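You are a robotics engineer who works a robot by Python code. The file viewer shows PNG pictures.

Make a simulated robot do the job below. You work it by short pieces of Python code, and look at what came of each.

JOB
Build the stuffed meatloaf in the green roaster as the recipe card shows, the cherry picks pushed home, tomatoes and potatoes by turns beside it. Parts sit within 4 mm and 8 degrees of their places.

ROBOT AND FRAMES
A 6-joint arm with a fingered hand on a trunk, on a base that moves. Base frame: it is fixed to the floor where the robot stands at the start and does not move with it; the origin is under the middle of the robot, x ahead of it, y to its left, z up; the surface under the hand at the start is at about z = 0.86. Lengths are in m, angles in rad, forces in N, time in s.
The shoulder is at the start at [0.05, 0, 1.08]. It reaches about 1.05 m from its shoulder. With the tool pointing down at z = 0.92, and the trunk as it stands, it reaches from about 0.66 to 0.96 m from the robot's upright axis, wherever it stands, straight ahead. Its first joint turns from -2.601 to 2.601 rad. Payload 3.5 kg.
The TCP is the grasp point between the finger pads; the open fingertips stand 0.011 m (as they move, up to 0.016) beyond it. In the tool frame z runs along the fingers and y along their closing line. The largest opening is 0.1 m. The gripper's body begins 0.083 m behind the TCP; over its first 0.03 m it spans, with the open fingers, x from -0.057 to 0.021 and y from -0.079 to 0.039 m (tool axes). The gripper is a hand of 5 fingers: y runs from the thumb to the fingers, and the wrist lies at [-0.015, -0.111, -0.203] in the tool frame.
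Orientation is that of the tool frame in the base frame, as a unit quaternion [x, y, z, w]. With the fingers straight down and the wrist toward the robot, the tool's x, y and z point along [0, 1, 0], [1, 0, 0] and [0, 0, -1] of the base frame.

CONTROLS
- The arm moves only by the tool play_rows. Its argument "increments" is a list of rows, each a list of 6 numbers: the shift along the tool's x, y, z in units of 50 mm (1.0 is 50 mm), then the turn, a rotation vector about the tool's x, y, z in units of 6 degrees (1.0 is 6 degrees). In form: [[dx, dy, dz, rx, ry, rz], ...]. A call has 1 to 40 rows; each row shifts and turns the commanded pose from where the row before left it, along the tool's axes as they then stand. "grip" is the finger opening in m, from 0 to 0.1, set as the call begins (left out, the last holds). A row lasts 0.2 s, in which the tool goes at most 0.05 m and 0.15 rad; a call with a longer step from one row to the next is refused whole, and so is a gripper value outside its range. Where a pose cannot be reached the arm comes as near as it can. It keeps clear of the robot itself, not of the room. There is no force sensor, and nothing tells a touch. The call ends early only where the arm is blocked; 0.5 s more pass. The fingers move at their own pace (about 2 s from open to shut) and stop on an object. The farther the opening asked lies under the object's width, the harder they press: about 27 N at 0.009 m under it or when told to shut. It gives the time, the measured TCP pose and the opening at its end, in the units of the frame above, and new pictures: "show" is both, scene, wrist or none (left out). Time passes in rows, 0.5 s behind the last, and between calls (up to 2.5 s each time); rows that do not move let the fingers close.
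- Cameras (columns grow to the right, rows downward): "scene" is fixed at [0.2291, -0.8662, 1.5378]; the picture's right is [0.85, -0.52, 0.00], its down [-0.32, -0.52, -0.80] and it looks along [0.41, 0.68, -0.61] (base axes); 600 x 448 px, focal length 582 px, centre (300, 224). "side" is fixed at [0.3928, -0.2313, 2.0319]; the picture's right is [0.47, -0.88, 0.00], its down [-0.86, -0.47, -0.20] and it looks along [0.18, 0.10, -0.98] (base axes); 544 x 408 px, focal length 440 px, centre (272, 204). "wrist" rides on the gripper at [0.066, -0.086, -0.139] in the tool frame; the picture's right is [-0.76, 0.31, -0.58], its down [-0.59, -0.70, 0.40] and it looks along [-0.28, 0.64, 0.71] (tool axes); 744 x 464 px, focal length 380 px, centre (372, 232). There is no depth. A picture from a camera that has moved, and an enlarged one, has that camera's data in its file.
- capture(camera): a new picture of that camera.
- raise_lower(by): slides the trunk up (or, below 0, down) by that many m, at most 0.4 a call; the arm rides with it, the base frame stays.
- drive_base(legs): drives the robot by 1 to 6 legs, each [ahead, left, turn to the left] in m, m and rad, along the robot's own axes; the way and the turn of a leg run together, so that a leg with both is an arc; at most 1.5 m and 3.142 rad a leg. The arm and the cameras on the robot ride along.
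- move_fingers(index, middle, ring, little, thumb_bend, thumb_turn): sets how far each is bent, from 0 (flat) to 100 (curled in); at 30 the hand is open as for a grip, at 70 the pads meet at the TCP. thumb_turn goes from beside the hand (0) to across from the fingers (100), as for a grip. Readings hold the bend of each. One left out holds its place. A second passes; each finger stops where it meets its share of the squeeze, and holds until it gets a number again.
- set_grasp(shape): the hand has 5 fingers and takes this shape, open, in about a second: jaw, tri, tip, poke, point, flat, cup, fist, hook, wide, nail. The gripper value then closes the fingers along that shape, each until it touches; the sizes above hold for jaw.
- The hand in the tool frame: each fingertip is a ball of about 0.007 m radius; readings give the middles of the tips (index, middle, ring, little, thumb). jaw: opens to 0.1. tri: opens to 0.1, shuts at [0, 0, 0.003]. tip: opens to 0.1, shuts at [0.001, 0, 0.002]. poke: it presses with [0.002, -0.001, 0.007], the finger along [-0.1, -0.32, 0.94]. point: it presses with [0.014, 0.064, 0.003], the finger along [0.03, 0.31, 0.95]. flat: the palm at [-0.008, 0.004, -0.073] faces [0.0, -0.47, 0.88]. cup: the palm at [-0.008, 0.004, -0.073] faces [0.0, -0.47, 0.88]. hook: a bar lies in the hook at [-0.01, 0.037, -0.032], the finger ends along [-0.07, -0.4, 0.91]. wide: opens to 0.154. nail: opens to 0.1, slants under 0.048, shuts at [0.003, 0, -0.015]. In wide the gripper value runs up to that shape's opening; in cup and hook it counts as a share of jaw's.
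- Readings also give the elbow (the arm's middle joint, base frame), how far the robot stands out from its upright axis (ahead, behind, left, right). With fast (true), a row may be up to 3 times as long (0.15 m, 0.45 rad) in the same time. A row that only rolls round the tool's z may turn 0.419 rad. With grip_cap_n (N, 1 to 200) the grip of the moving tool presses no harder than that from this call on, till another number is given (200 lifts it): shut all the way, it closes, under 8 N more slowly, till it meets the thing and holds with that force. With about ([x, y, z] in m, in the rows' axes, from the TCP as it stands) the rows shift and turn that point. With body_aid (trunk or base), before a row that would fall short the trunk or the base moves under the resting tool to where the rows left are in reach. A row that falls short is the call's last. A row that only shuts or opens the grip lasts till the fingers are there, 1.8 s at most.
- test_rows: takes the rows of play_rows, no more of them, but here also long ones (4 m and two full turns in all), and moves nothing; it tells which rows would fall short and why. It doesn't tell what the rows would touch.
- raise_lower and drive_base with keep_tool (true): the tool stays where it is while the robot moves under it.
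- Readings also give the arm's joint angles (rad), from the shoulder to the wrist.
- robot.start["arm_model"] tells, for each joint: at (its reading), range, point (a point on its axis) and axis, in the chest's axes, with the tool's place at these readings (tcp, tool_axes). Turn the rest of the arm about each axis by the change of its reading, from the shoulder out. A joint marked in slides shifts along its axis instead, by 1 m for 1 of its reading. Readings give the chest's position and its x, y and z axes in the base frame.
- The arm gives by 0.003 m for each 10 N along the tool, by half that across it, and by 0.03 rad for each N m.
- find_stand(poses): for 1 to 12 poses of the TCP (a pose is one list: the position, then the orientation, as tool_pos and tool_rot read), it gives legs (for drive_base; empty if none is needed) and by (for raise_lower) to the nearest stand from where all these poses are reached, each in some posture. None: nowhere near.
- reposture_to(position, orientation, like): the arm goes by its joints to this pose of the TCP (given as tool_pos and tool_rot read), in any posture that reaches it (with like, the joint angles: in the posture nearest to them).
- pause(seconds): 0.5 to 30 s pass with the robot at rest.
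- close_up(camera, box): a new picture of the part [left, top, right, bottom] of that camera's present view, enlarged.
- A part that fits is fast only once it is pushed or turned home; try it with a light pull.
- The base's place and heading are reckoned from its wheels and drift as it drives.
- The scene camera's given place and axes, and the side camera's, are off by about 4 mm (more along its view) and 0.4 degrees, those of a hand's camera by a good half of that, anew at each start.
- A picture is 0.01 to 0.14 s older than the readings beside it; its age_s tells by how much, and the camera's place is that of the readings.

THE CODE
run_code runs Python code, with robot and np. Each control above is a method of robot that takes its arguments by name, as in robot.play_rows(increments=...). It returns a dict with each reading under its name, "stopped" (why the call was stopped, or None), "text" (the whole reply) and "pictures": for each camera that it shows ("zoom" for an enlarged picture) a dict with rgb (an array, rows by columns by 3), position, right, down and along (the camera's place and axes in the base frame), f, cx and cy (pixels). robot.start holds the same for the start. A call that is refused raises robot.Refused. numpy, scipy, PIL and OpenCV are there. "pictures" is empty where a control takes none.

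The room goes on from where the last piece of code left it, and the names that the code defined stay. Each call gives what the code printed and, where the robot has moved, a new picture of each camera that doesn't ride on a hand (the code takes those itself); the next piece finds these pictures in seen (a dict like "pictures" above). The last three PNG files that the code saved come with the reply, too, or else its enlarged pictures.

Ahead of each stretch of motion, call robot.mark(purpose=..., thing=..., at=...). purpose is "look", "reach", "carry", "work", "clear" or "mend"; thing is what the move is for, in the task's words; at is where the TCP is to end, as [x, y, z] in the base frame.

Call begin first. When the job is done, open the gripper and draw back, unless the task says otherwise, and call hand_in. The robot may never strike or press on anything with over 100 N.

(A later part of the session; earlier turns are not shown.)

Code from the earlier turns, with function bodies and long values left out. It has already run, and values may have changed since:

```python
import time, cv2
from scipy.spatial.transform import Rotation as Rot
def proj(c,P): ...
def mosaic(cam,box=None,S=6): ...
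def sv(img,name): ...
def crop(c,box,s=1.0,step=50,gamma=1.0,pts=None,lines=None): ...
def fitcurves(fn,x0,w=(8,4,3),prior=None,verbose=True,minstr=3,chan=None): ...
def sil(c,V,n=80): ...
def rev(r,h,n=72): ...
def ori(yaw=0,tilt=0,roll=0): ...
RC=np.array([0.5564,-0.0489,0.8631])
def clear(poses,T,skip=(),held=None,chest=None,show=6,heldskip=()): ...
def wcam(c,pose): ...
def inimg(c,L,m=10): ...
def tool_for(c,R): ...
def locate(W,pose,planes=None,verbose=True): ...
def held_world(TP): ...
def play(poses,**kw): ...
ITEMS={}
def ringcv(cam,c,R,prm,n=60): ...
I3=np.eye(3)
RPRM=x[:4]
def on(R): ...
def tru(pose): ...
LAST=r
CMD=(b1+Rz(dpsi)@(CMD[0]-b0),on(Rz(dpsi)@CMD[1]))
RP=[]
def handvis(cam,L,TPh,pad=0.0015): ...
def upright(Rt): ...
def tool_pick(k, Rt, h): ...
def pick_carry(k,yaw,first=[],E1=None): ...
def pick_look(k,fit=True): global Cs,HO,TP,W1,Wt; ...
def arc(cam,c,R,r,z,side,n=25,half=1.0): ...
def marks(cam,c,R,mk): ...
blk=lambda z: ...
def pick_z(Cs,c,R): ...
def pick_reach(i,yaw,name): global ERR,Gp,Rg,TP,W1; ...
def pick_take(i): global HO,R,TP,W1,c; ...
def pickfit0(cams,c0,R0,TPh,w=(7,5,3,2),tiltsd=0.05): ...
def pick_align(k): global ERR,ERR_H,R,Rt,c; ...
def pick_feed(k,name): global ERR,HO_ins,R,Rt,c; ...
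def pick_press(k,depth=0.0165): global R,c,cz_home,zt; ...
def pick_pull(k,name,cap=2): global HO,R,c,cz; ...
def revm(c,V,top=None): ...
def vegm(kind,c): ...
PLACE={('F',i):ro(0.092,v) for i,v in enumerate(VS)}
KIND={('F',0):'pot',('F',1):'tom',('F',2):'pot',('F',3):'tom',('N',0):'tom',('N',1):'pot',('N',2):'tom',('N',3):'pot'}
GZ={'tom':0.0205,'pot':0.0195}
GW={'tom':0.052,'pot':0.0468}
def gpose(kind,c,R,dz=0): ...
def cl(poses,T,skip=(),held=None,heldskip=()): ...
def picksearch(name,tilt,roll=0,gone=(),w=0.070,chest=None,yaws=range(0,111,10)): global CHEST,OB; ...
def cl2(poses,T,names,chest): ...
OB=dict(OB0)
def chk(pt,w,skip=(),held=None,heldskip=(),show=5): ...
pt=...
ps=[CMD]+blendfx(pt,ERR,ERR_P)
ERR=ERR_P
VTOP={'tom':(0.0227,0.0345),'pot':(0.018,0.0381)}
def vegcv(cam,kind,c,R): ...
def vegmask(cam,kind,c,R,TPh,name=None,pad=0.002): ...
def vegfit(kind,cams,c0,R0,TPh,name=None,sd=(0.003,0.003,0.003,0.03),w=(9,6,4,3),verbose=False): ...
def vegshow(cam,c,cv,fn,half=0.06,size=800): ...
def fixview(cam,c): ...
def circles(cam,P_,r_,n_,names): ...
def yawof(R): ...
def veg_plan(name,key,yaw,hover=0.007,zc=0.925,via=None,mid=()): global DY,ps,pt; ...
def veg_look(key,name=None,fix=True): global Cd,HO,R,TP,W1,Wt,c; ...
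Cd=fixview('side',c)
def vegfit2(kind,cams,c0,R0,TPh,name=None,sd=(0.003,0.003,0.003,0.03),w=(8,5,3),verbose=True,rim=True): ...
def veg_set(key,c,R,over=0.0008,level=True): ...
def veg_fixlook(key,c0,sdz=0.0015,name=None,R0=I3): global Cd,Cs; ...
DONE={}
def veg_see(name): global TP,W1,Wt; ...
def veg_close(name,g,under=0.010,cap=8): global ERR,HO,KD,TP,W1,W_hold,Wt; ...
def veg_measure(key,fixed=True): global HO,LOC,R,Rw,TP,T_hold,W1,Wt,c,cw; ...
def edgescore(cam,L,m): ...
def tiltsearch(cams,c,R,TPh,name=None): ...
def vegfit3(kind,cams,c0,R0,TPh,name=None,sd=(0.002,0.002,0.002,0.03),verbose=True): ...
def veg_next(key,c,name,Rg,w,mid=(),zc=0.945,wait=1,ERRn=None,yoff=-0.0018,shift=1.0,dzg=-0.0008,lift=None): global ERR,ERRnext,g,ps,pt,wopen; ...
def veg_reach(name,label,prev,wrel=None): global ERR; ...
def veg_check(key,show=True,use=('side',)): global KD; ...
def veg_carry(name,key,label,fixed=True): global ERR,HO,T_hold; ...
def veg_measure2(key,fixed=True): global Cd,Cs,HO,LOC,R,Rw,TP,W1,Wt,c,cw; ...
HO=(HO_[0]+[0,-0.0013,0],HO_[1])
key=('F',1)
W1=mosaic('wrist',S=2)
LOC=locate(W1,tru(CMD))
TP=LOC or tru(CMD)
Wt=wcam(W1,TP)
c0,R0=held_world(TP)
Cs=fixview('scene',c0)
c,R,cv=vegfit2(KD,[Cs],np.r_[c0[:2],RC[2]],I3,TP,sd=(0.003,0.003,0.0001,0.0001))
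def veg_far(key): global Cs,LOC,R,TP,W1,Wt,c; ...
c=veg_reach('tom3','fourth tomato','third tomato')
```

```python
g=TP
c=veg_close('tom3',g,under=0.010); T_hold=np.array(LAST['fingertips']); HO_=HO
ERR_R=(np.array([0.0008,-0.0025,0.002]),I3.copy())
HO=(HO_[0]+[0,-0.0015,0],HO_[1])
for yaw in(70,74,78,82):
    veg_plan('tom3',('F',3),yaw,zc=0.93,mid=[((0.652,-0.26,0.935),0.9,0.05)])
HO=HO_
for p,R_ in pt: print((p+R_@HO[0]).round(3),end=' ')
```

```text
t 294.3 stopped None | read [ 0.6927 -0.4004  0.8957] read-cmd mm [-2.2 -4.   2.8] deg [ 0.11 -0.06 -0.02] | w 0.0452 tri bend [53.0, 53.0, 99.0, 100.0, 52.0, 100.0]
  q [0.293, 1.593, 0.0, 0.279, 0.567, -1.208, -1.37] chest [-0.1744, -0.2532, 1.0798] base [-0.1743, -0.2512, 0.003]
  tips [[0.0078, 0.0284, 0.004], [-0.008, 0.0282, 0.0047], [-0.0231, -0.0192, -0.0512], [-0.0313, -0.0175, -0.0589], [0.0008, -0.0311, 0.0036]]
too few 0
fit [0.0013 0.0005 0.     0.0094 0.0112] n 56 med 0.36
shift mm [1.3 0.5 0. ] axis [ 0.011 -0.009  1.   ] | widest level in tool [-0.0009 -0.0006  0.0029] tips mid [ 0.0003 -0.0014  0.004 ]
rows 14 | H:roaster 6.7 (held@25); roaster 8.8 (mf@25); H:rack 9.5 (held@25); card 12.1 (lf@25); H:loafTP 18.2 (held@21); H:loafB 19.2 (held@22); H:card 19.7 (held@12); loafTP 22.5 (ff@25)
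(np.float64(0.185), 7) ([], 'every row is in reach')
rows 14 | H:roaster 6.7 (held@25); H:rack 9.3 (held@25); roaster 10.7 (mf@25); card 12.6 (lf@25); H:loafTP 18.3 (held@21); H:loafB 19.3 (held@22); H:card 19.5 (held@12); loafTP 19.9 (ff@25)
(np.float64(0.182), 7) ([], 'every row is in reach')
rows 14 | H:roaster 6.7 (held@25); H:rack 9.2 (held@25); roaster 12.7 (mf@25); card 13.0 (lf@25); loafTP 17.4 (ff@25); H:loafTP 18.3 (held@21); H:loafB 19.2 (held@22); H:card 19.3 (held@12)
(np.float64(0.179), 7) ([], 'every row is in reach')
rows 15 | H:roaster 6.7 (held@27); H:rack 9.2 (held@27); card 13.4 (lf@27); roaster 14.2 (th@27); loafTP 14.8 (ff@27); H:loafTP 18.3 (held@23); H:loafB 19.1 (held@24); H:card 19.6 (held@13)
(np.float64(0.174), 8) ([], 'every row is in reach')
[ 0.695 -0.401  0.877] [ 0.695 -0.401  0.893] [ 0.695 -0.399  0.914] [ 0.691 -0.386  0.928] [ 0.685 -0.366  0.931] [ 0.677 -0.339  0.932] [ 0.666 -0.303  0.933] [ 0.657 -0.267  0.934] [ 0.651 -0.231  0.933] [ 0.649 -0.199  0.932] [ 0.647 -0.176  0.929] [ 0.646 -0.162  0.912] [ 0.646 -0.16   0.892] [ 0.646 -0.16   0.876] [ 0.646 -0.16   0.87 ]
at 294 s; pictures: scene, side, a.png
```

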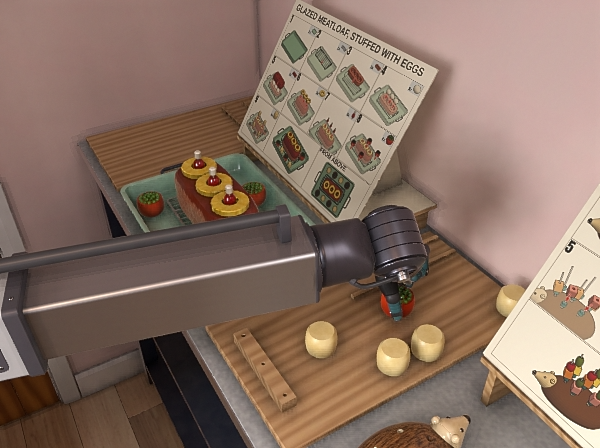

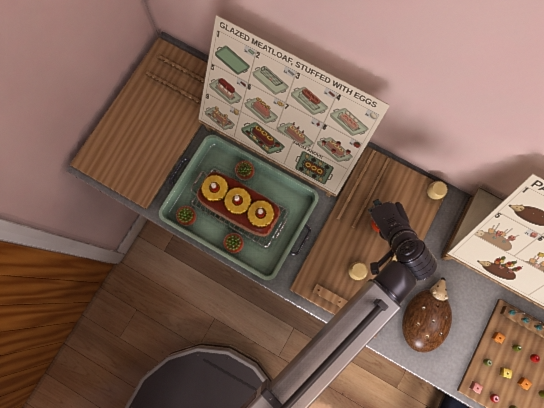

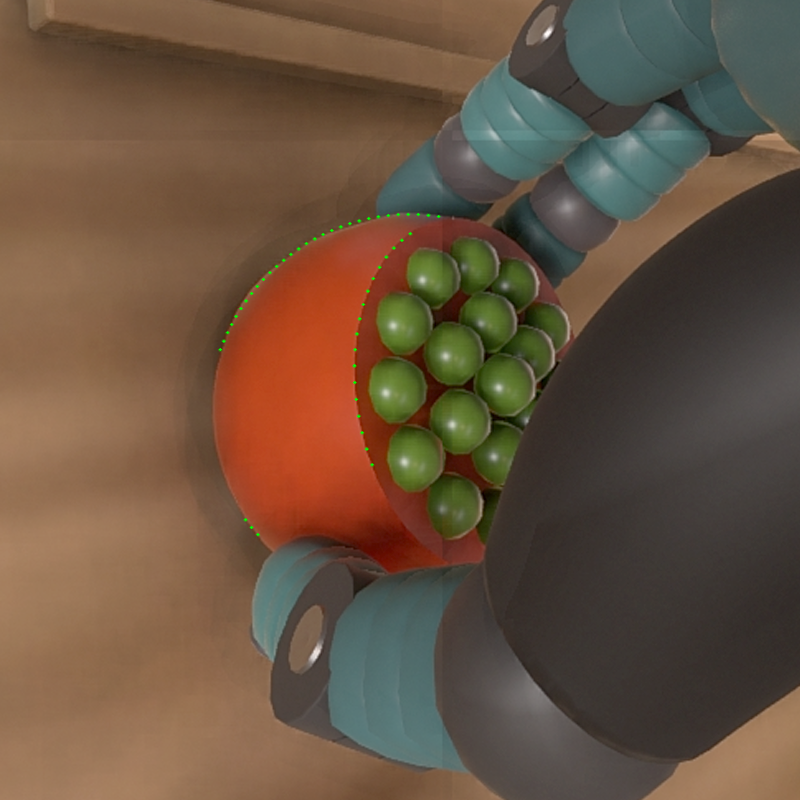

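```python
def tiltsearch(cams,c,R,TPh,name=None):
    ctr=c+R[:,2]*GZ[KD]; best=[]
    for cam in cams: cam['blur']=cv2.GaussianBlur(cam['rgb'].astype('float32'),(0,0),0.8)
    MS=[vegmask(cam,KD,ctr-[0,0,GZ[KD]],I3,TPh,name)[1] for cam in cams]; r,h=VTOP[KD]; t=np.linspace(0,2*np.pi,73); E=np.c_[r*np.cos(t),r*np.sin(t),h-GZ[KD]+0*t]
    if sum(m.sum() for m in MS)<8: print('rim hidden'); return c,R
    for a in np.arange(-0.3,0.301,0.02):
        for b in np.arange(-0.3,0.301,0.02):
            R_=Rot.from_rotvec([a,b,0]).as_matrix(); s=np.concatenate([edgescore(cam,ctr+E@R_.T,m) for cam,m in zip(cams,MS)]); best.append((s.mean()-0.02*np.hypot(a,b),a,b))
    best.sort(reverse=True); print('tilt search',np.round(best[:3],3).tolist()); R_=Rot.from_rotvec([best[0][1],best[0][2],0]).as_matrix(); return ctr-R_[:,2]*GZ[KD],R_
HO=(HO_[0]+[0,-0.0025,0],HO_[1]); veg_plan('tom3',('F',3),78,zc=0.93,mid=[((0.65,-0.265,0.935),0.9,0.05)]); HO=HO_
key=('F',3); veg_carry('tom3',key,'fourth tomato: to the right end of the far row')
```

```text
rows 15 | H:roaster 6.7 (held@27); H:rack 9.2 (held@27); roaster 12.6 (mf@27); card 12.9 (lf@27); loafTP 17.6 (ff@27); H:loafTP 18.4 (held@23); H:loafB 19.2 (held@24); H:card 21.6 (held@22)
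(np.float64(0.178), 7) ([], 'every row is in reach')
t 297.7 stopped None | read [ 0.643  -0.1585  0.8944] read-cmd mm [-1.4 -2.5  3.2] deg [ 0.24 -0.15 -0.32] | w 0.0445 tri bend [53.0, 53.0, 100.0, 100.0, 52.0, 100.0]
  q [0.016, 1.593, 0.0, 0.236, 0.618, -1.3, -1.518] chest [-0.1744, -0.2533, 1.0793] base [-0.1742, -0.2512, 0.003]
  tips [[0.0078, 0.0284, 0.004], [-0.0076, 0.0277, 0.0043], [-0.0224, -0.019, -0.0547], [-0.0319, -0.0174, -0.0623], [0.0005, -0.0305, 0.0035]]
tips moved 0.17499999999999982
located n 82 med px 0.04 true-pose mm [-0.6  1.7 -0.4] deg [ 0.07 -0.05 -0.32]
tilt search [[0.15, 0.0, 0.02], [0.149, -0.02, 0.02], [0.148, 0.02, 0.02]]
tilt search [[0.15, 0.0, 0.02], [0.149, -0.02, 0.02], [0.148, 0.02, 0.02]]
wrist: off [0.2 4.  6.3] axis [0.021 0.002 1.   ] ctr slip [ 0.4 -0.2 -0.4]
fixed: off [-0.2  3.4  6.9] axis [0.019 0.    1.   ] [64, 0]
at 298 s; pictures: scene, side, a.png, b.png, c.png
```

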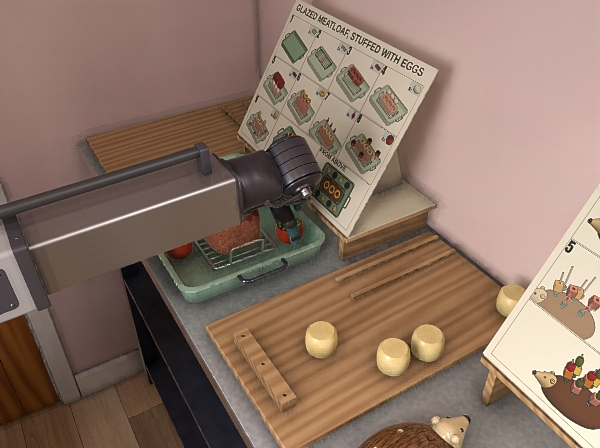

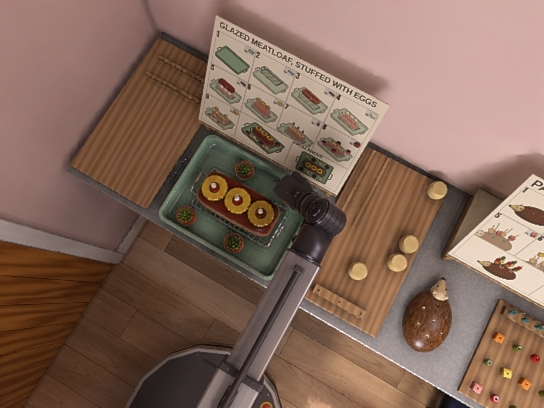

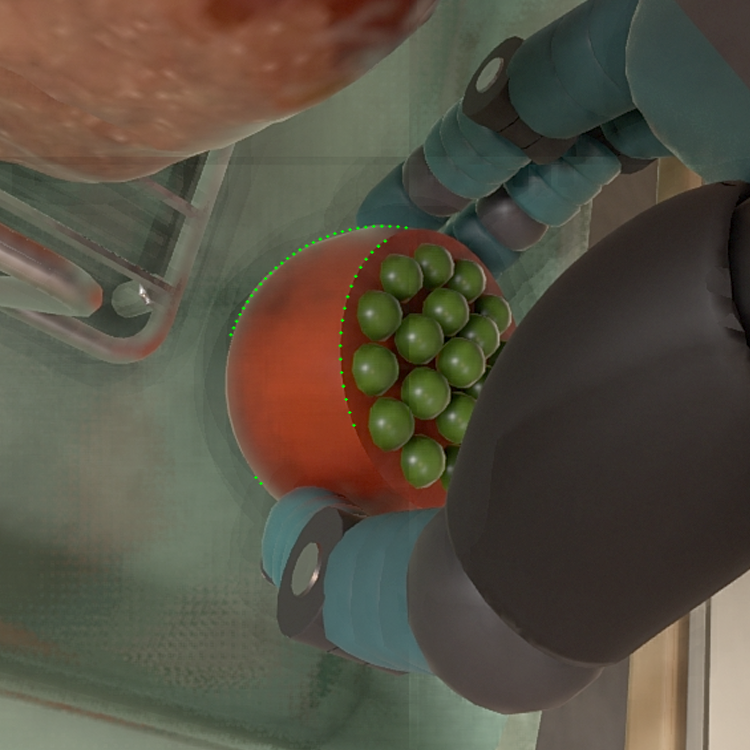

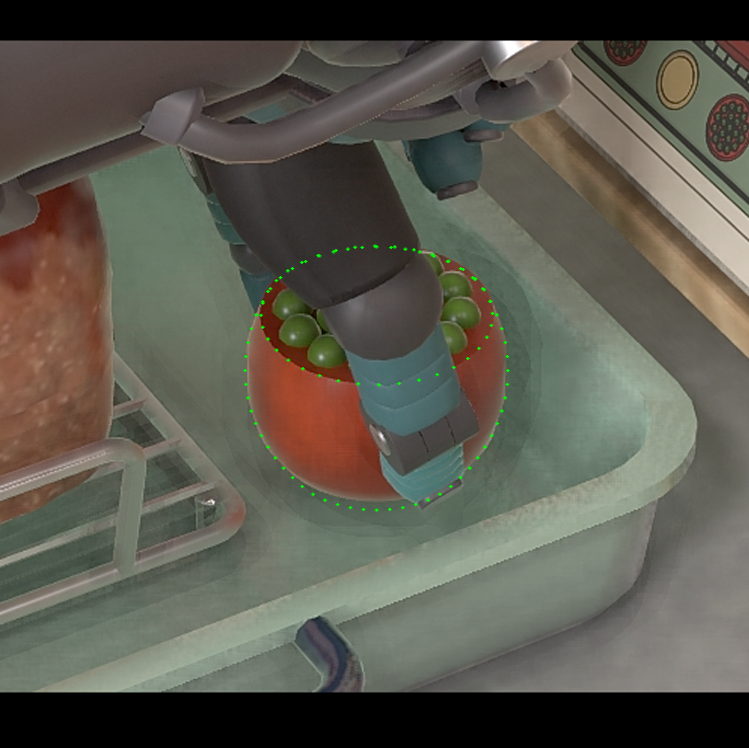

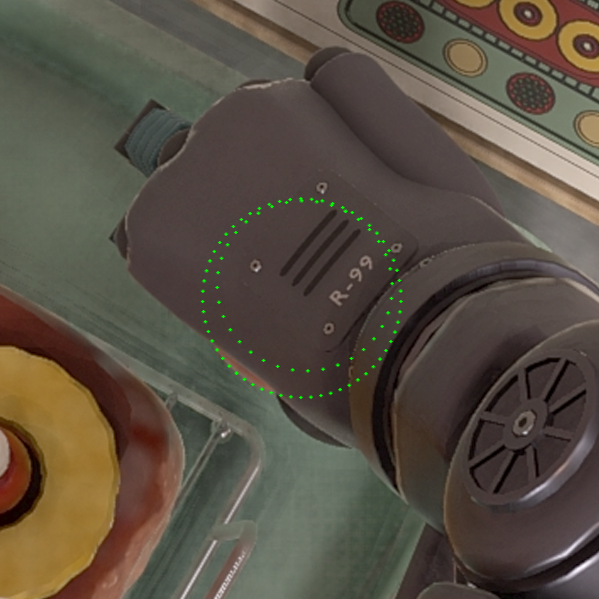

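```python
veg_set(key,PLACE[key]+[0.0002,0.0033,0.0065],I3,over=0.0007); veg_far(key)
```

```text
t 298.8 stopped None | read [ 0.6417 -0.1616  0.8883] read-cmd mm [-2.5 -2.3  4.3] deg [ 0.24 -0.15 -0.32] | w 0.0447 tri bend [53.0, 53.0, 100.0, 100.0, 52.0, 100.0]
  q [0.021, 1.585, 0.0, 0.236, 0.621, -1.295, -1.529] chest [-0.1744, -0.2534, 1.0793] base [-0.1743, -0.2512, 0.003]
  tips [[0.0085, 0.0281, 0.0038], [-0.0076, 0.0277, 0.0043], [-0.0224, -0.019, -0.0547], [-0.0319, -0.0174, -0.0623], [0.0006, -0.0323, 0.0027]]
located n 72 med px 0.04 true-pose mm [-0.3  1.   0.6] deg [ 0.07 -0.05 -0.33]
by hand pose: off [ 0.3 -0.   0.1]
fit [0.     0.0002 0.     0.     0.    ] n 66 med 0.48
scene: off [0.4 0.1 0. ] 65
at 299 s; pictures: scene, side, b.png
```

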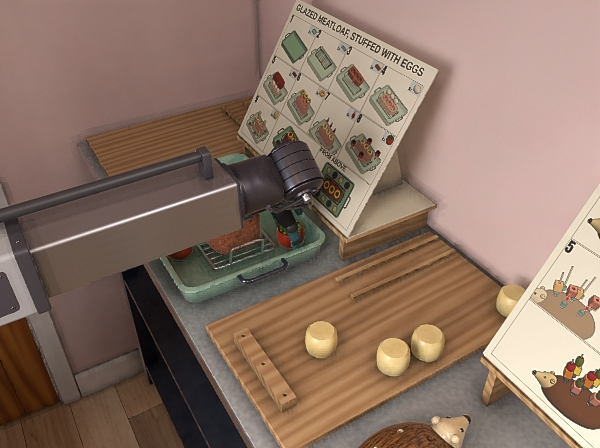

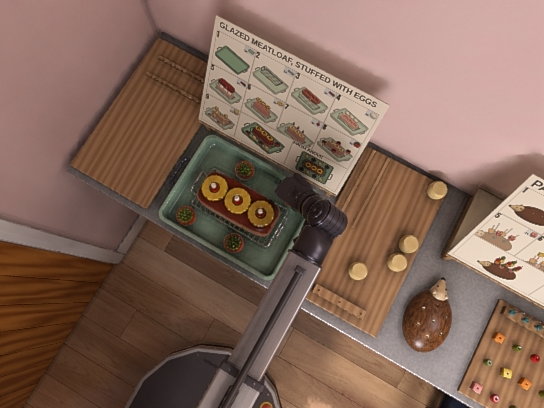

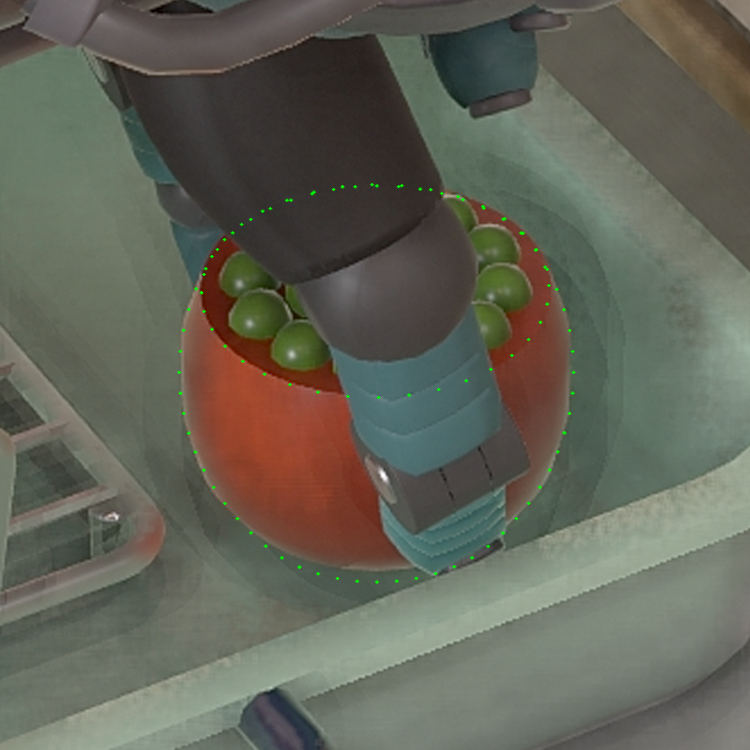

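```python
picksearch('pot1',-12,w=0.062,yaws=range(50,91,10))
veg_next(key,c,'pot1',ori(66,-12,0),0.062,mid=[],zc=0.95,shift=1.0)
for p,R_ in pt: print(p.round(3),end=' ')
```

```text
pot1 50 -12 0 d 0.715 notch 0.285 | pot2 9.4 (mf@0); hedgehog 35.2 (th@0); pot0 62.2 (ff@0)
pot1 60 -12 0 d 0.734 notch 0.274 | pot2 16.2 (mf@0); hedgehog 30.1 (th@0); pot0 54.5 (ff@0)
pot1 70 -12 0 d 0.753 notch 0.287 | pot2 22.9 (mf@0); hedgehog 26.1 (th@0); pot0 47.3 (ff@0)
pot1 80 -12 0 d 0.773 notch 0.318 | hedgehog 23.3 (th@0); pot2 24.1 (rf@0); pot0 41.1 (ff@0)
pot1 90 -12 0 d 0.793 notch 0.306 | hedgehog 21.8 (th@0); pot2 25.2 (rf@0); pot0 36.4 (ff@0)
rows 17 | PF3 5.5 (ff@1); pot1 6.3 (th@31); roaster 6.3 (th@0); card 10.3 (lf@0); loafTP 16.1 (ff@0); pot2 21.0 (mf@31); ringP2 23.7 (palm@0); rack 25.3 (ff@0)
(np.float64(0.18), 10) ([], 'every row is in reach')
[ 0.645 -0.161  0.887] [ 0.645 -0.162  0.893] [ 0.644 -0.162  0.911] [ 0.644 -0.163  0.934] [ 0.643 -0.177  0.949] [ 0.642 -0.2    0.95 ] [ 0.639 -0.234  0.95 ] [ 0.636 -0.274  0.95 ] [ 0.633 -0.314  0.95 ] [ 0.63  -0.355  0.95 ] [ 0.627 -0.395  0.95 ] [ 0.625 -0.432  0.95 ] [ 0.623 -0.457  0.95 ] [ 0.621 -0.476  0.938] [ 0.621 -0.479  0.917] [ 0.621 -0.479  0.9  ] [ 0.621 -0.479  0.893]
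at 299 s; pictures: scene, side
```

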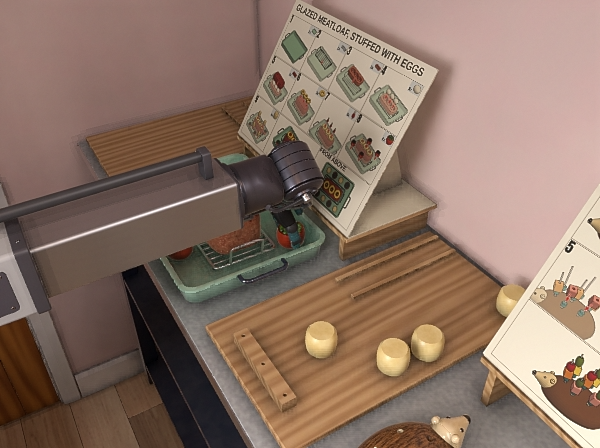

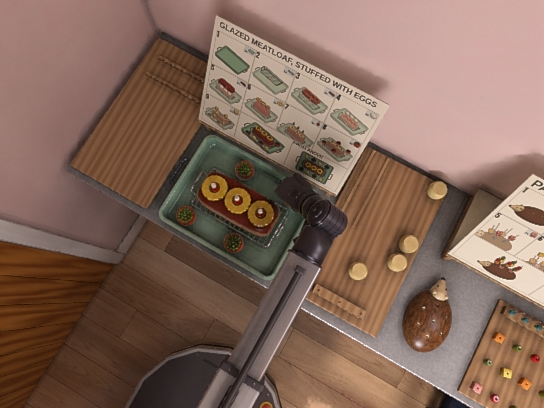

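```python
veg_next(key,c,'pot1',ori(70,-12,0),0.063,mid=[],zc=0.955,shift=1.0)
c=veg_reach('pot1','first potato','fourth tomato'); veg_check(('F',3))
```

```text
rows 17 | PF3 6.0 (ff@1); roaster 6.1 (th@0); pot1 6.8 (th@31); card 10.4 (lf@0); loafTP 16.2 (ff@0); pot2 22.5 (rf@31); ringP2 23.8 (palm@0); rack 25.5 (ff@0)
(np.float64(0.172), 9) ([], 'every row is in reach')
t 300.3 stopped None | read [ 0.6422 -0.1615  0.8882] read-cmd mm [-2.  -2.2  4.2] deg [ 0.24 -0.15 -0.32] | w 0.0625 tri bend [45.0, 45.0, 95.0, 98.0, 44.0, 99.0]
  q [0.021, 1.583, 0.0, 0.236, 0.621, -1.295, -1.529] chest [-0.1745, -0.2534, 1.0793] base [-0.1743, -0.2512, 0.003]
  tips [[0.0084, 0.0375, 0.0044], [-0.0087, 0.039, 0.003], [-0.0227, -0.0173, -0.0434], [-0.0321, -0.0166, -0.0523], [0.0006, -0.0396, 0.0026]]
t 304.0 stopped None | read [ 0.6184 -0.4804  0.8949] read-cmd mm [-3.1 -4.6  3. ] deg [ 0.41  0.15 -0.12] | w 0.0626 tri bend [45.0, 45.0, 94.0, 96.0, 44.0, 99.0]
  q [0.447, 1.592, 0.0, 0.272, 0.668, -1.482, -1.754] chest [-0.1736, -0.2535, 1.0794] base [-0.1743, -0.2512, 0.003]
  tips [[0.0084, 0.0375, 0.0044], [-0.0087, 0.039, 0.003], [-0.0227, -0.0177, -0.0405], [-0.033, -0.0164, -0.0493], [0.0006, -0.0396, 0.0026]]
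too few 7
fit [ 0.0004 -0.0002 -0.     -0.0052 -0.0027] n 62 med 0.26
item shift mm [ 0.4 -0.2 -0. ] | widest level in tool [-0.0006 -0.0018  0.0028]
('F', 3) tom off place mm [ 0.5  0.  -0. ] [147]
at 304 s; pictures: scene, side, a.png, b.png, c.png
```

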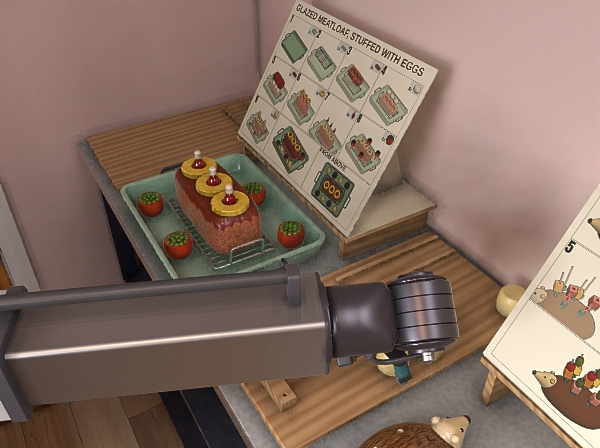

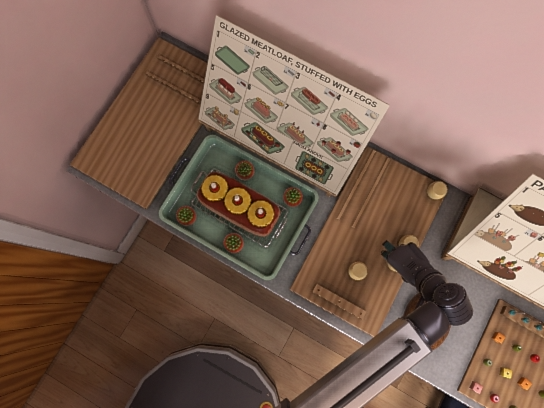

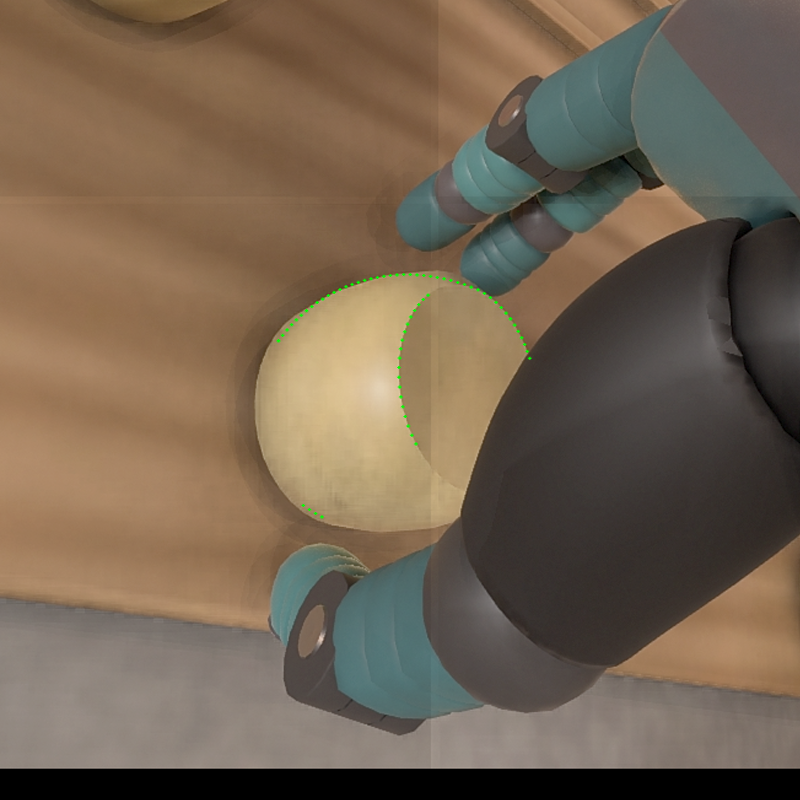

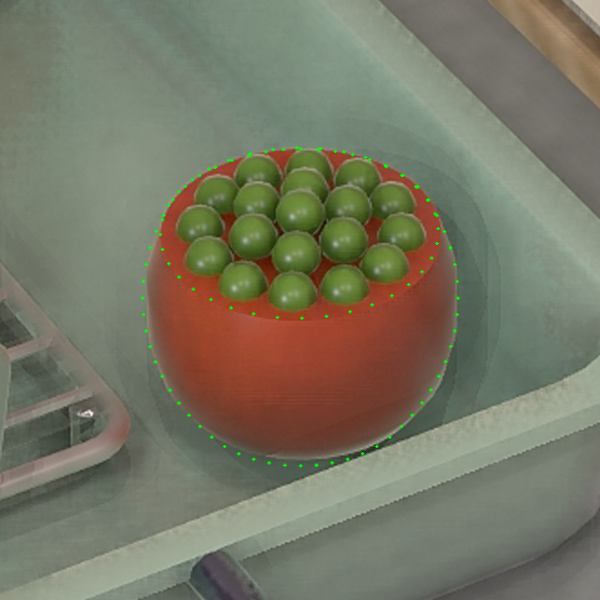

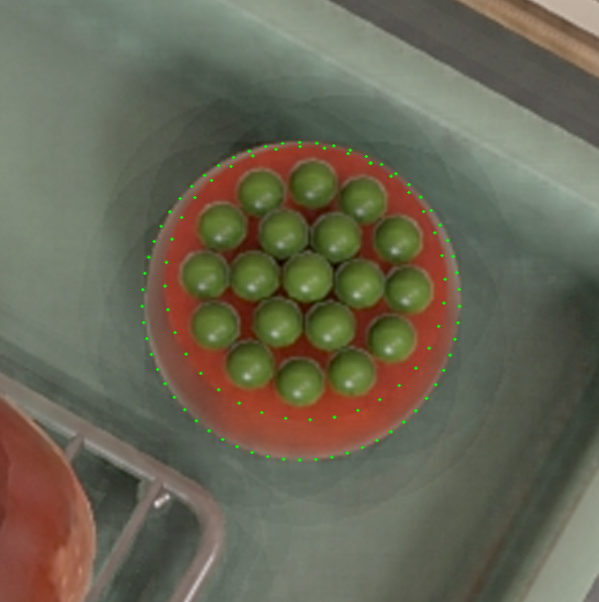

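```python
g=TP
c=veg_close('pot1',g,under=0.010); T_hold=np.array(LAST['fingertips']); HO_=HO
ERR_R=(np.array([0.0008,-0.002,0.002]),I3.copy())
HO=(HO_[0]+[0,-0.001,0],HO_[1])
for yaw in(76,80,84):
    veg_plan('pot1',('F',0),yaw,zc=0.93,mid=[((0.648,-0.25,0.935),1.0,0.06)])
HO=HO_
for p,R_ in pt: print((p+R_@HO[0]).round(3),end=' ')
```

```text
t 305.9 stopped None | read [ 0.6181 -0.4803  0.8949] read-cmd mm [-3.4 -4.5  3. ] deg [ 0.41  0.15 -0.12] | w 0.0396 tri bend [56.0, 56.0, 100.0, 100.0, 53.0, 100.0]
  q [0.447, 1.592, 0.0, 0.272, 0.668, -1.482, -1.756] chest [-0.1735, -0.2535, 1.0794] base [-0.1743, -0.2512, 0.003]
  tips [[0.0093, 0.0245, 0.0036], [-0.009, 0.0234, 0.0041], [-0.023, -0.0198, -0.052], [-0.0315, -0.0176, -0.0605], [-0.0002, -0.0297, 0.0025]]
located n 9 med px 0.03 true-pose mm [-0.4 -0.   0.6] deg [ 0.22  0.22 -0.1 ]
fit [ 0.0006 -0.      0.      0.0004 -0.0003] n 58 med 0.2
shift mm [ 0.6 -0.   0. ] axis [-0. -0.  1.] | widest level in tool [-0.0011 -0.0014  0.0035] tips mid [-0.     -0.0029  0.0032]
rows 21 | H:roaster 7.0 (held@39); loafTP 7.2 (th@39); H:rack 10.6 (held@39); pickP0 11.0 (cam@39); card 12.3 (lf@39); H:pot2 12.5 (held@0); roaster 12.5 (mf@39); PF1 14.2 (th@39)
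(np.float64(0.169), 7) ([], 'every row is in reach')
rows 21 | H:roaster 7.0 (held@39); loafTP 9.2 (th@39); H:rack 10.6 (held@39); H:pot2 12.5 (held@0); card 12.7 (lf@39); pickP0 12.8 (cam@39); PF1 12.9 (th@39); roaster 13.9 (ff@39)
(np.float64(0.167), 9) ([], 'every row is in reach')
rows 21 | H:roaster 7.0 (held@39); H:rack 10.5 (held@39); loafTP 11.2 (th@39); PF1 11.8 (th@39); H:pot2 12.5 (held@0); pickP1 12.8 (cam@39); card 13.3 (lf@39); roaster 14.5 (ff@39)
(np.float64(0.167), 10) ([], 'every row is in reach')
[ 0.622 -0.481  0.878] [ 0.622 -0.481  0.895] [ 0.622 -0.477  0.918] [ 0.624 -0.458  0.93 ] [ 0.627 -0.432  0.931] [ 0.631 -0.396  0.932] [ 0.636 -0.354  0.933] [ 0.641 -0.313  0.934] [ 0.645 -0.271  0.934] [ 0.648 -0.229  0.934] [ 0.649 -0.187  0.934] [ 0.649 -0.145  0.933] [ 0.649 -0.104  0.933] [ 0.65  -0.062  0.932] [ 0.65  -0.02   0.931] [0.65  0.016 0.931] [0.651 0.041 0.929] [0.651 0.059 0.915] [0.651 0.061 0.894] [0.651 0.061 0.877] [0.651 0.061 0.87 ]
at 306 s; pictures: scene, side, a.png
```

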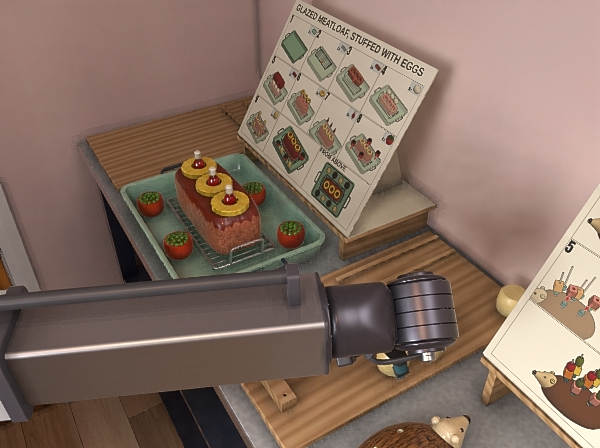

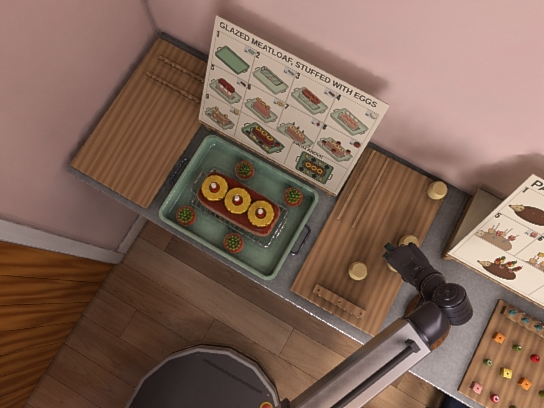

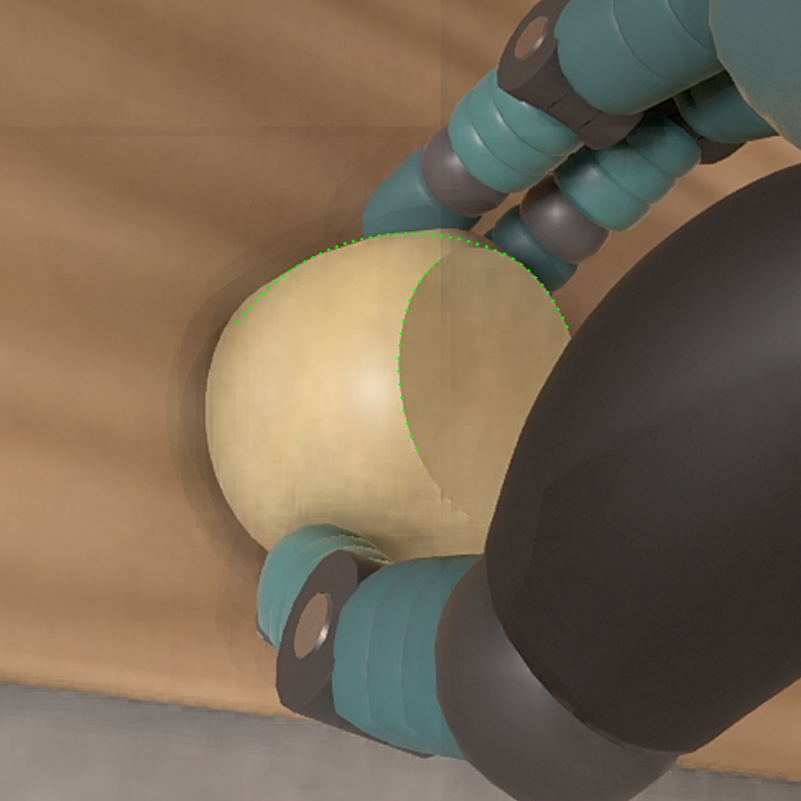

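```python
def veg_carry0(name,key,label):
    global ERR,T_hold,HO,W1,LOC,TP,Wt,Cs,Cd,c,R
    robot.mark(purpose='carry',thing=label,at=[float(v) for v in tool_for(PLACE[key],pt[-1][1]@HO[1])[0]])
    play(ps); ERR=ERR_R; ITEMS.pop(name,None); OB.pop(name,None)
    T=np.array(LAST['fingertips']); dy=((T-T_hold)[[0,1,4],1]@[0.25,0.25,0.5]); T_hold=T; HO=(HO[0]+[0,dy,0],HO[1]); print('tips moved',dy*1000)
    W1=mosaic('wrist',S=2); LOC=locate(W1,tru(CMD)); TP=LOC or tru(CMD); Wt=wcam(W1,TP); c,R=held_world(TP); print('by hand pose: off',((c-PLACE[key])*1000).round(1),R[:,2].round(3))
    Cs=fixview('scene',c); Cd=fixview('side',c); vegshow3(c,R)
def vegshow3(c,R):
    vegshow(Wt,c,np.concatenate(vegcv(Wt,KD,c,R))[::2],'a.png',half=0.07,size=750)
    vegshow(Cs,c,np.concatenate(vegcv(Cs,KD,c,R))[::2],'b.png',half=0.065,size=750); vegshow(Cd,c,np.concatenate(vegcv(Cd,KD,c,R))[::2],'c.png',half=0.08,size=600)
HO=(HO_[0]+[0,-0.0005,0],HO_[1]); veg_plan('pot1',('F',0),82,zc=0.93,mid=[((0.648,-0.25,0.935),1.0,0.06)]); HO=HO_
key=('F',0); veg_carry0('pot1',key,'first potato: to the left end of the far row')
```

```text
rows 21 | H:roaster 7.0 (held@39); loafTP 10.1 (th@39); H:rack 10.5 (held@39); PF1 11.9 (th@39); H:pot2 12.3 (held@0); card 13.0 (lf@39); pickP0 14.6 (cam@39); roaster 14.6 (ff@39)
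(np.float64(0.167), 9) ([], 'every row is in reach')
t 311.3 stopped None | read [0.6464 0.0592 0.8948] read-cmd mm [-2.1 -5.   4. ] deg [-0.12 -0.01  0.04] | w 0.0371 tri bend [56.0, 57.0, 100.0, 100.0, 52.0, 100.0]
  q [-0.272, 1.593, 0.0, 0.278, 0.552, -1.185, -1.328] chest [-0.1739, -0.2527, 1.0803] base [-0.1743, -0.2512, 0.003]
  tips [[0.0093, 0.0245, 0.0036], [-0.009, 0.0234, 0.0041], [-0.0232, -0.0186, -0.0512], [-0.0321, -0.0164, -0.0588], [0.0014, -0.0308, 0.0031]]
tips moved -0.5500000000000002
too few 0
by hand pose: off [-0. -0.  7.] [-0. -0.  1.]
at 311 s; pictures: scene, side, a.png, b.png, c.png
```

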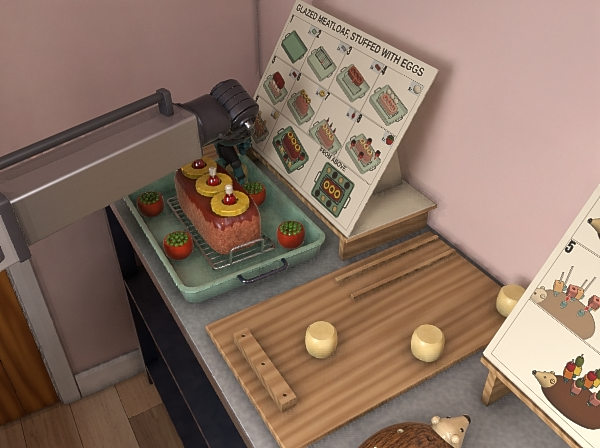

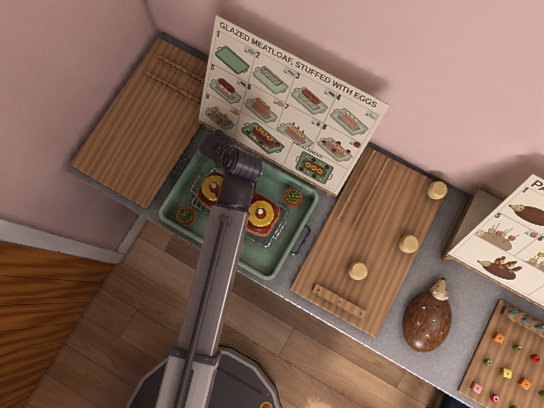

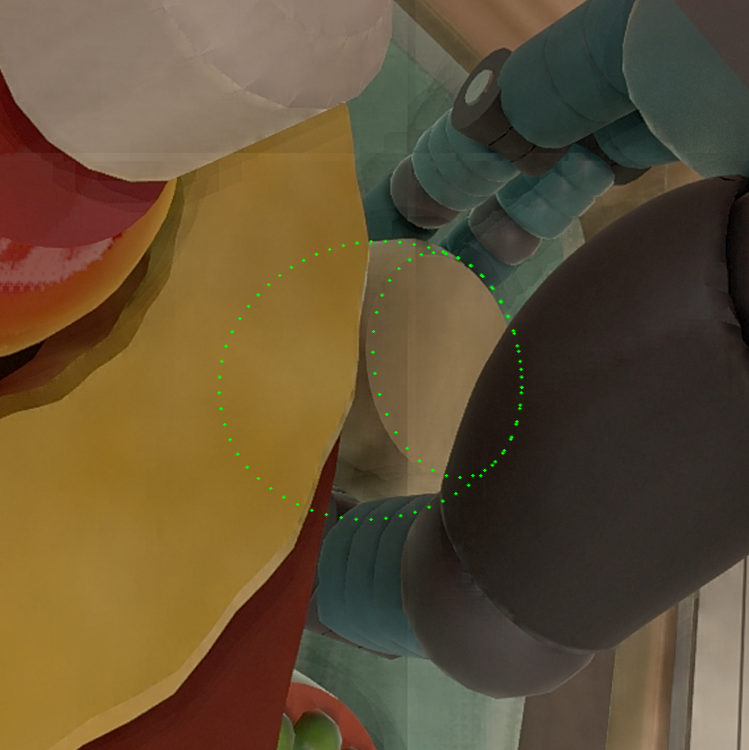

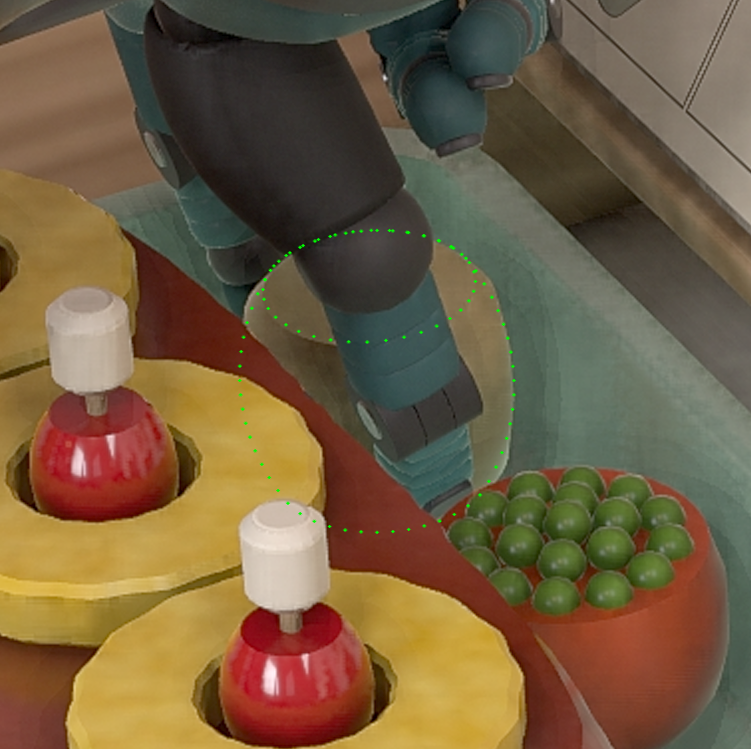

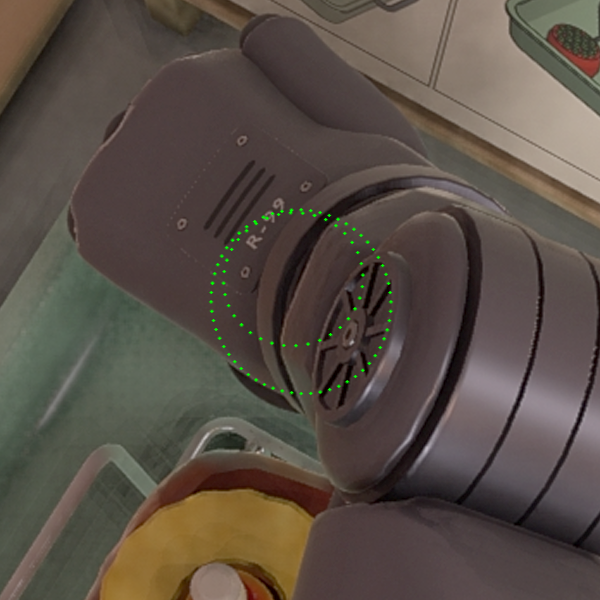

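```python
def potv(prm):
    rm,p,rt,h=prm; z=np.linspace(0,h,25); b=(h/2)/(1-(rt/rm)**p)**(1/p); return rev(rm*(1-np.abs((z-h/2)/b)**p)**(1/p),z)
CP={n:(fixview('scene',ITEMS[n][1]),fixview('side',ITEMS[n][1])) for n in('pot0','pot2')}
t_=np.linspace(0,2*np.pi,73)
def fpot(x):
    out=[]; prm=np.array([0.0234,2.5,0.018,0.0381])+x[:4]*[1,500,1,1]; V=potv(prm)
    for i,n in enumerate(CP):
        c_=ITEMS[n][1]+[x[4+2*i],x[5+2*i],0]
        for cam in CP[n]:
            L=sil(cam,c_+V,n=120); out.append((cam,L,np.ones(len(L),bool))); L=c_+np.c_[prm[2]*np.cos(t_),prm[2]*np.sin(t_),prm[3]+0*t_]; out.append((cam,L,np.ones(len(L),bool)))
    return out
x=fitcurves(fpot,np.zeros(8),w=(5,4,3,2),prior=lambda x:x/0.003,minstr=1.0); PP=np.array([0.0234,2.5,0.018,0.0381])+x[:4]*[1,500,1,1]; print(PP)
ims=[]
for k_,(cam,L,m) in enumerate(fpot(x)):
    if k_%2==0:
        L2=fpot(x)[k_+1][1]; u=proj(cam,L).mean(0); h=0.036*cam['f']/((L.mean(0)-cam['pos'])@cam['R'][2]); ims.append(cv2.resize(crop(cam,[u[0]-h,u[1]-h,u[0]+h,u[1]+h],260/h,step=0,gamma=0.8,pts=np.r_[L[::3],L2[::3]]),(500,500)))
sv(np.r_[np.concatenate(ims[:2],1),np.concatenate(ims[2:],1)],'a.png')
```

```text
fit [-0.0004  0.0019 -0.      0.     -0.     -0.      0.     -0.    ] n 771 med 0.25
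[0.02299599 3.45293839 0.01799014 0.03810982]
at 311 s; pictures: a.png
```

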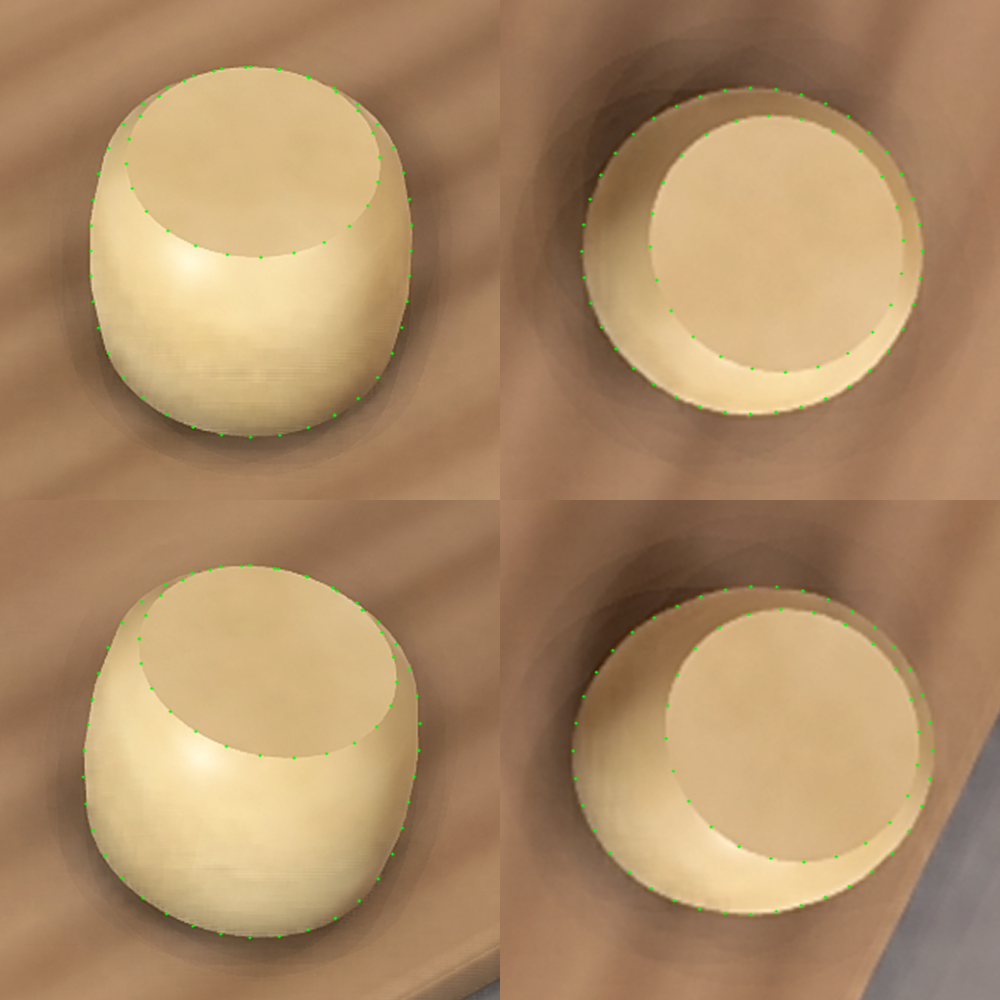

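```python
POTV=potv(PP); GW['pot']=0.046; GZ['pot']=0.019
for n,(k,c_) in ITEMS.items(): OB[n]=vegm(k,c_)
def occl(cam,L,skip,thr=0.0005,start=0.006):
    d=L-cam['pos']; dist=np.linalg.norm(d,axis=1); d=d/dist[:,None]; s=np.linspace(0,1,70)[None,:]; ln=np.minimum(dist-0.003,0.2)[:,None]
    S=L[:,None,:]-d[:,None,:]*(start+(ln-start)*s)[...,None]; m=inimg(cam,L)&((L-cam['pos'])@cam['R'][2]>0.015)
    for o,f in OB.items():
        if o in skip or o in('counter','boardR','boardL','wall','wallL'): continue
        m&=f(S).min(1)>thr
    return m
def joint(key,cams,sdz=0.001,sdt=0.05,refs=True,sdh=0.0008,useW=True):
    global TP,HO,Wt,c,R
    TP0=TP; c0,R0=held_world(TP); ctr=c0+R0[:,2]*GZ[KD]; x=np.zeros(8)
    def P(x):
        R=on(Rot.from_rotvec([x[6],x[7],0]).as_matrix()@R0); return (TP0[0]+x[:3],TP0[1]),ctr+x[:3]+x[3:6]-R[:,2]*GZ[KD],R
    def refc(W):
        o=[]
        if refs:
            for i in range(3): o.append((ringcv(W,RP[i],I3,RPRM)[0],'ringP%d'%i))
            for k2 in DONE:
                cv_=vegcv(W,KIND[k2],np.r_[DONE[k2][:2],RC[2]],I3); o.append((cv_[1],'P%s%d'%k2))
        return o
    for w in((8,5,3),(3,2)):
        T_,c,R=P(x); W=wcam(W1,T_); CA=([W] if useW else [])+list(cams); MS=[vegmask(cam,KD,c,R,T_) for cam in CA]
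        hv=vegm(KD,c); RM=[]
        for L,n in refc(W):
            m=occl(W,L,(n,'loafTP') if n[:4]=='ring' else (n,))&handvis(W,L,T_,0.003)
            d=L-W['pos']; m&=hv(W['pos']+d[:,None,:]*np.linspace(0.2,1,50)[None,:,None]).min(1)>0.002; RM.append(m)
        def f(x):
            T_,c,R=P(x); W=wcam(W1,T_); CA=([W] if useW else [])+list(cams)
            return [(cam,L,m) for cam,ms in zip(CA,MS) for L,m in zip(vegcv(cam,KD,c,R),ms)]+[(W,L,m) for (L,n),m in zip(refc(W),RM) if m.sum()>3]
        x=fitcurves(f,x,w=w,prior=lambda x:x/np.array([0.002,0.002,sdz,sdh,sdh,sdh,sdt,sdt]),minstr=1.0,verbose=False)
    TP,c,R=P(x); Wt=wcam(W1,TP); HO=(TP[1].T@(c-TP[0]),on(TP[1].T@R))
    print('hand',(x[:3]*1000).round(1),'slip',(x[3:6]*1000).round(1),'| off',((c-PLACE[key])*1000).round(1),'axis',R[:,2].round(3),'n',[int(m.sum()) for ms in MS for m in ms],[int(m.sum()) for m in RM])
    pts=np.concatenate([L[m] for cam,L,m in f(x) if cam['f']==Wt['f']] or [c[None]]); sv(crop(Wt,[0,0,1488,928],0.8,step=0,gamma=0.7,pts=pts),'a.png')
    vegshow(Cs,c,np.concatenate(vegcv(Cs,KD,c,R))[::2],'b.png',half=0.05,size=750)
SAVE=(TP,HO); joint(key,[Cs])
```

```text
hand [-0.6 -0.5  0.7] slip [ 0.1 -0.7 -0.4] | off [-0.4 -1.2  7.3] axis [-0.009 -0.007  1.   ] n [15, 0, 39, 5] [34, 0, 0, 0, 0, 9, 0]
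at 311 s; pictures: a.png, b.png
```

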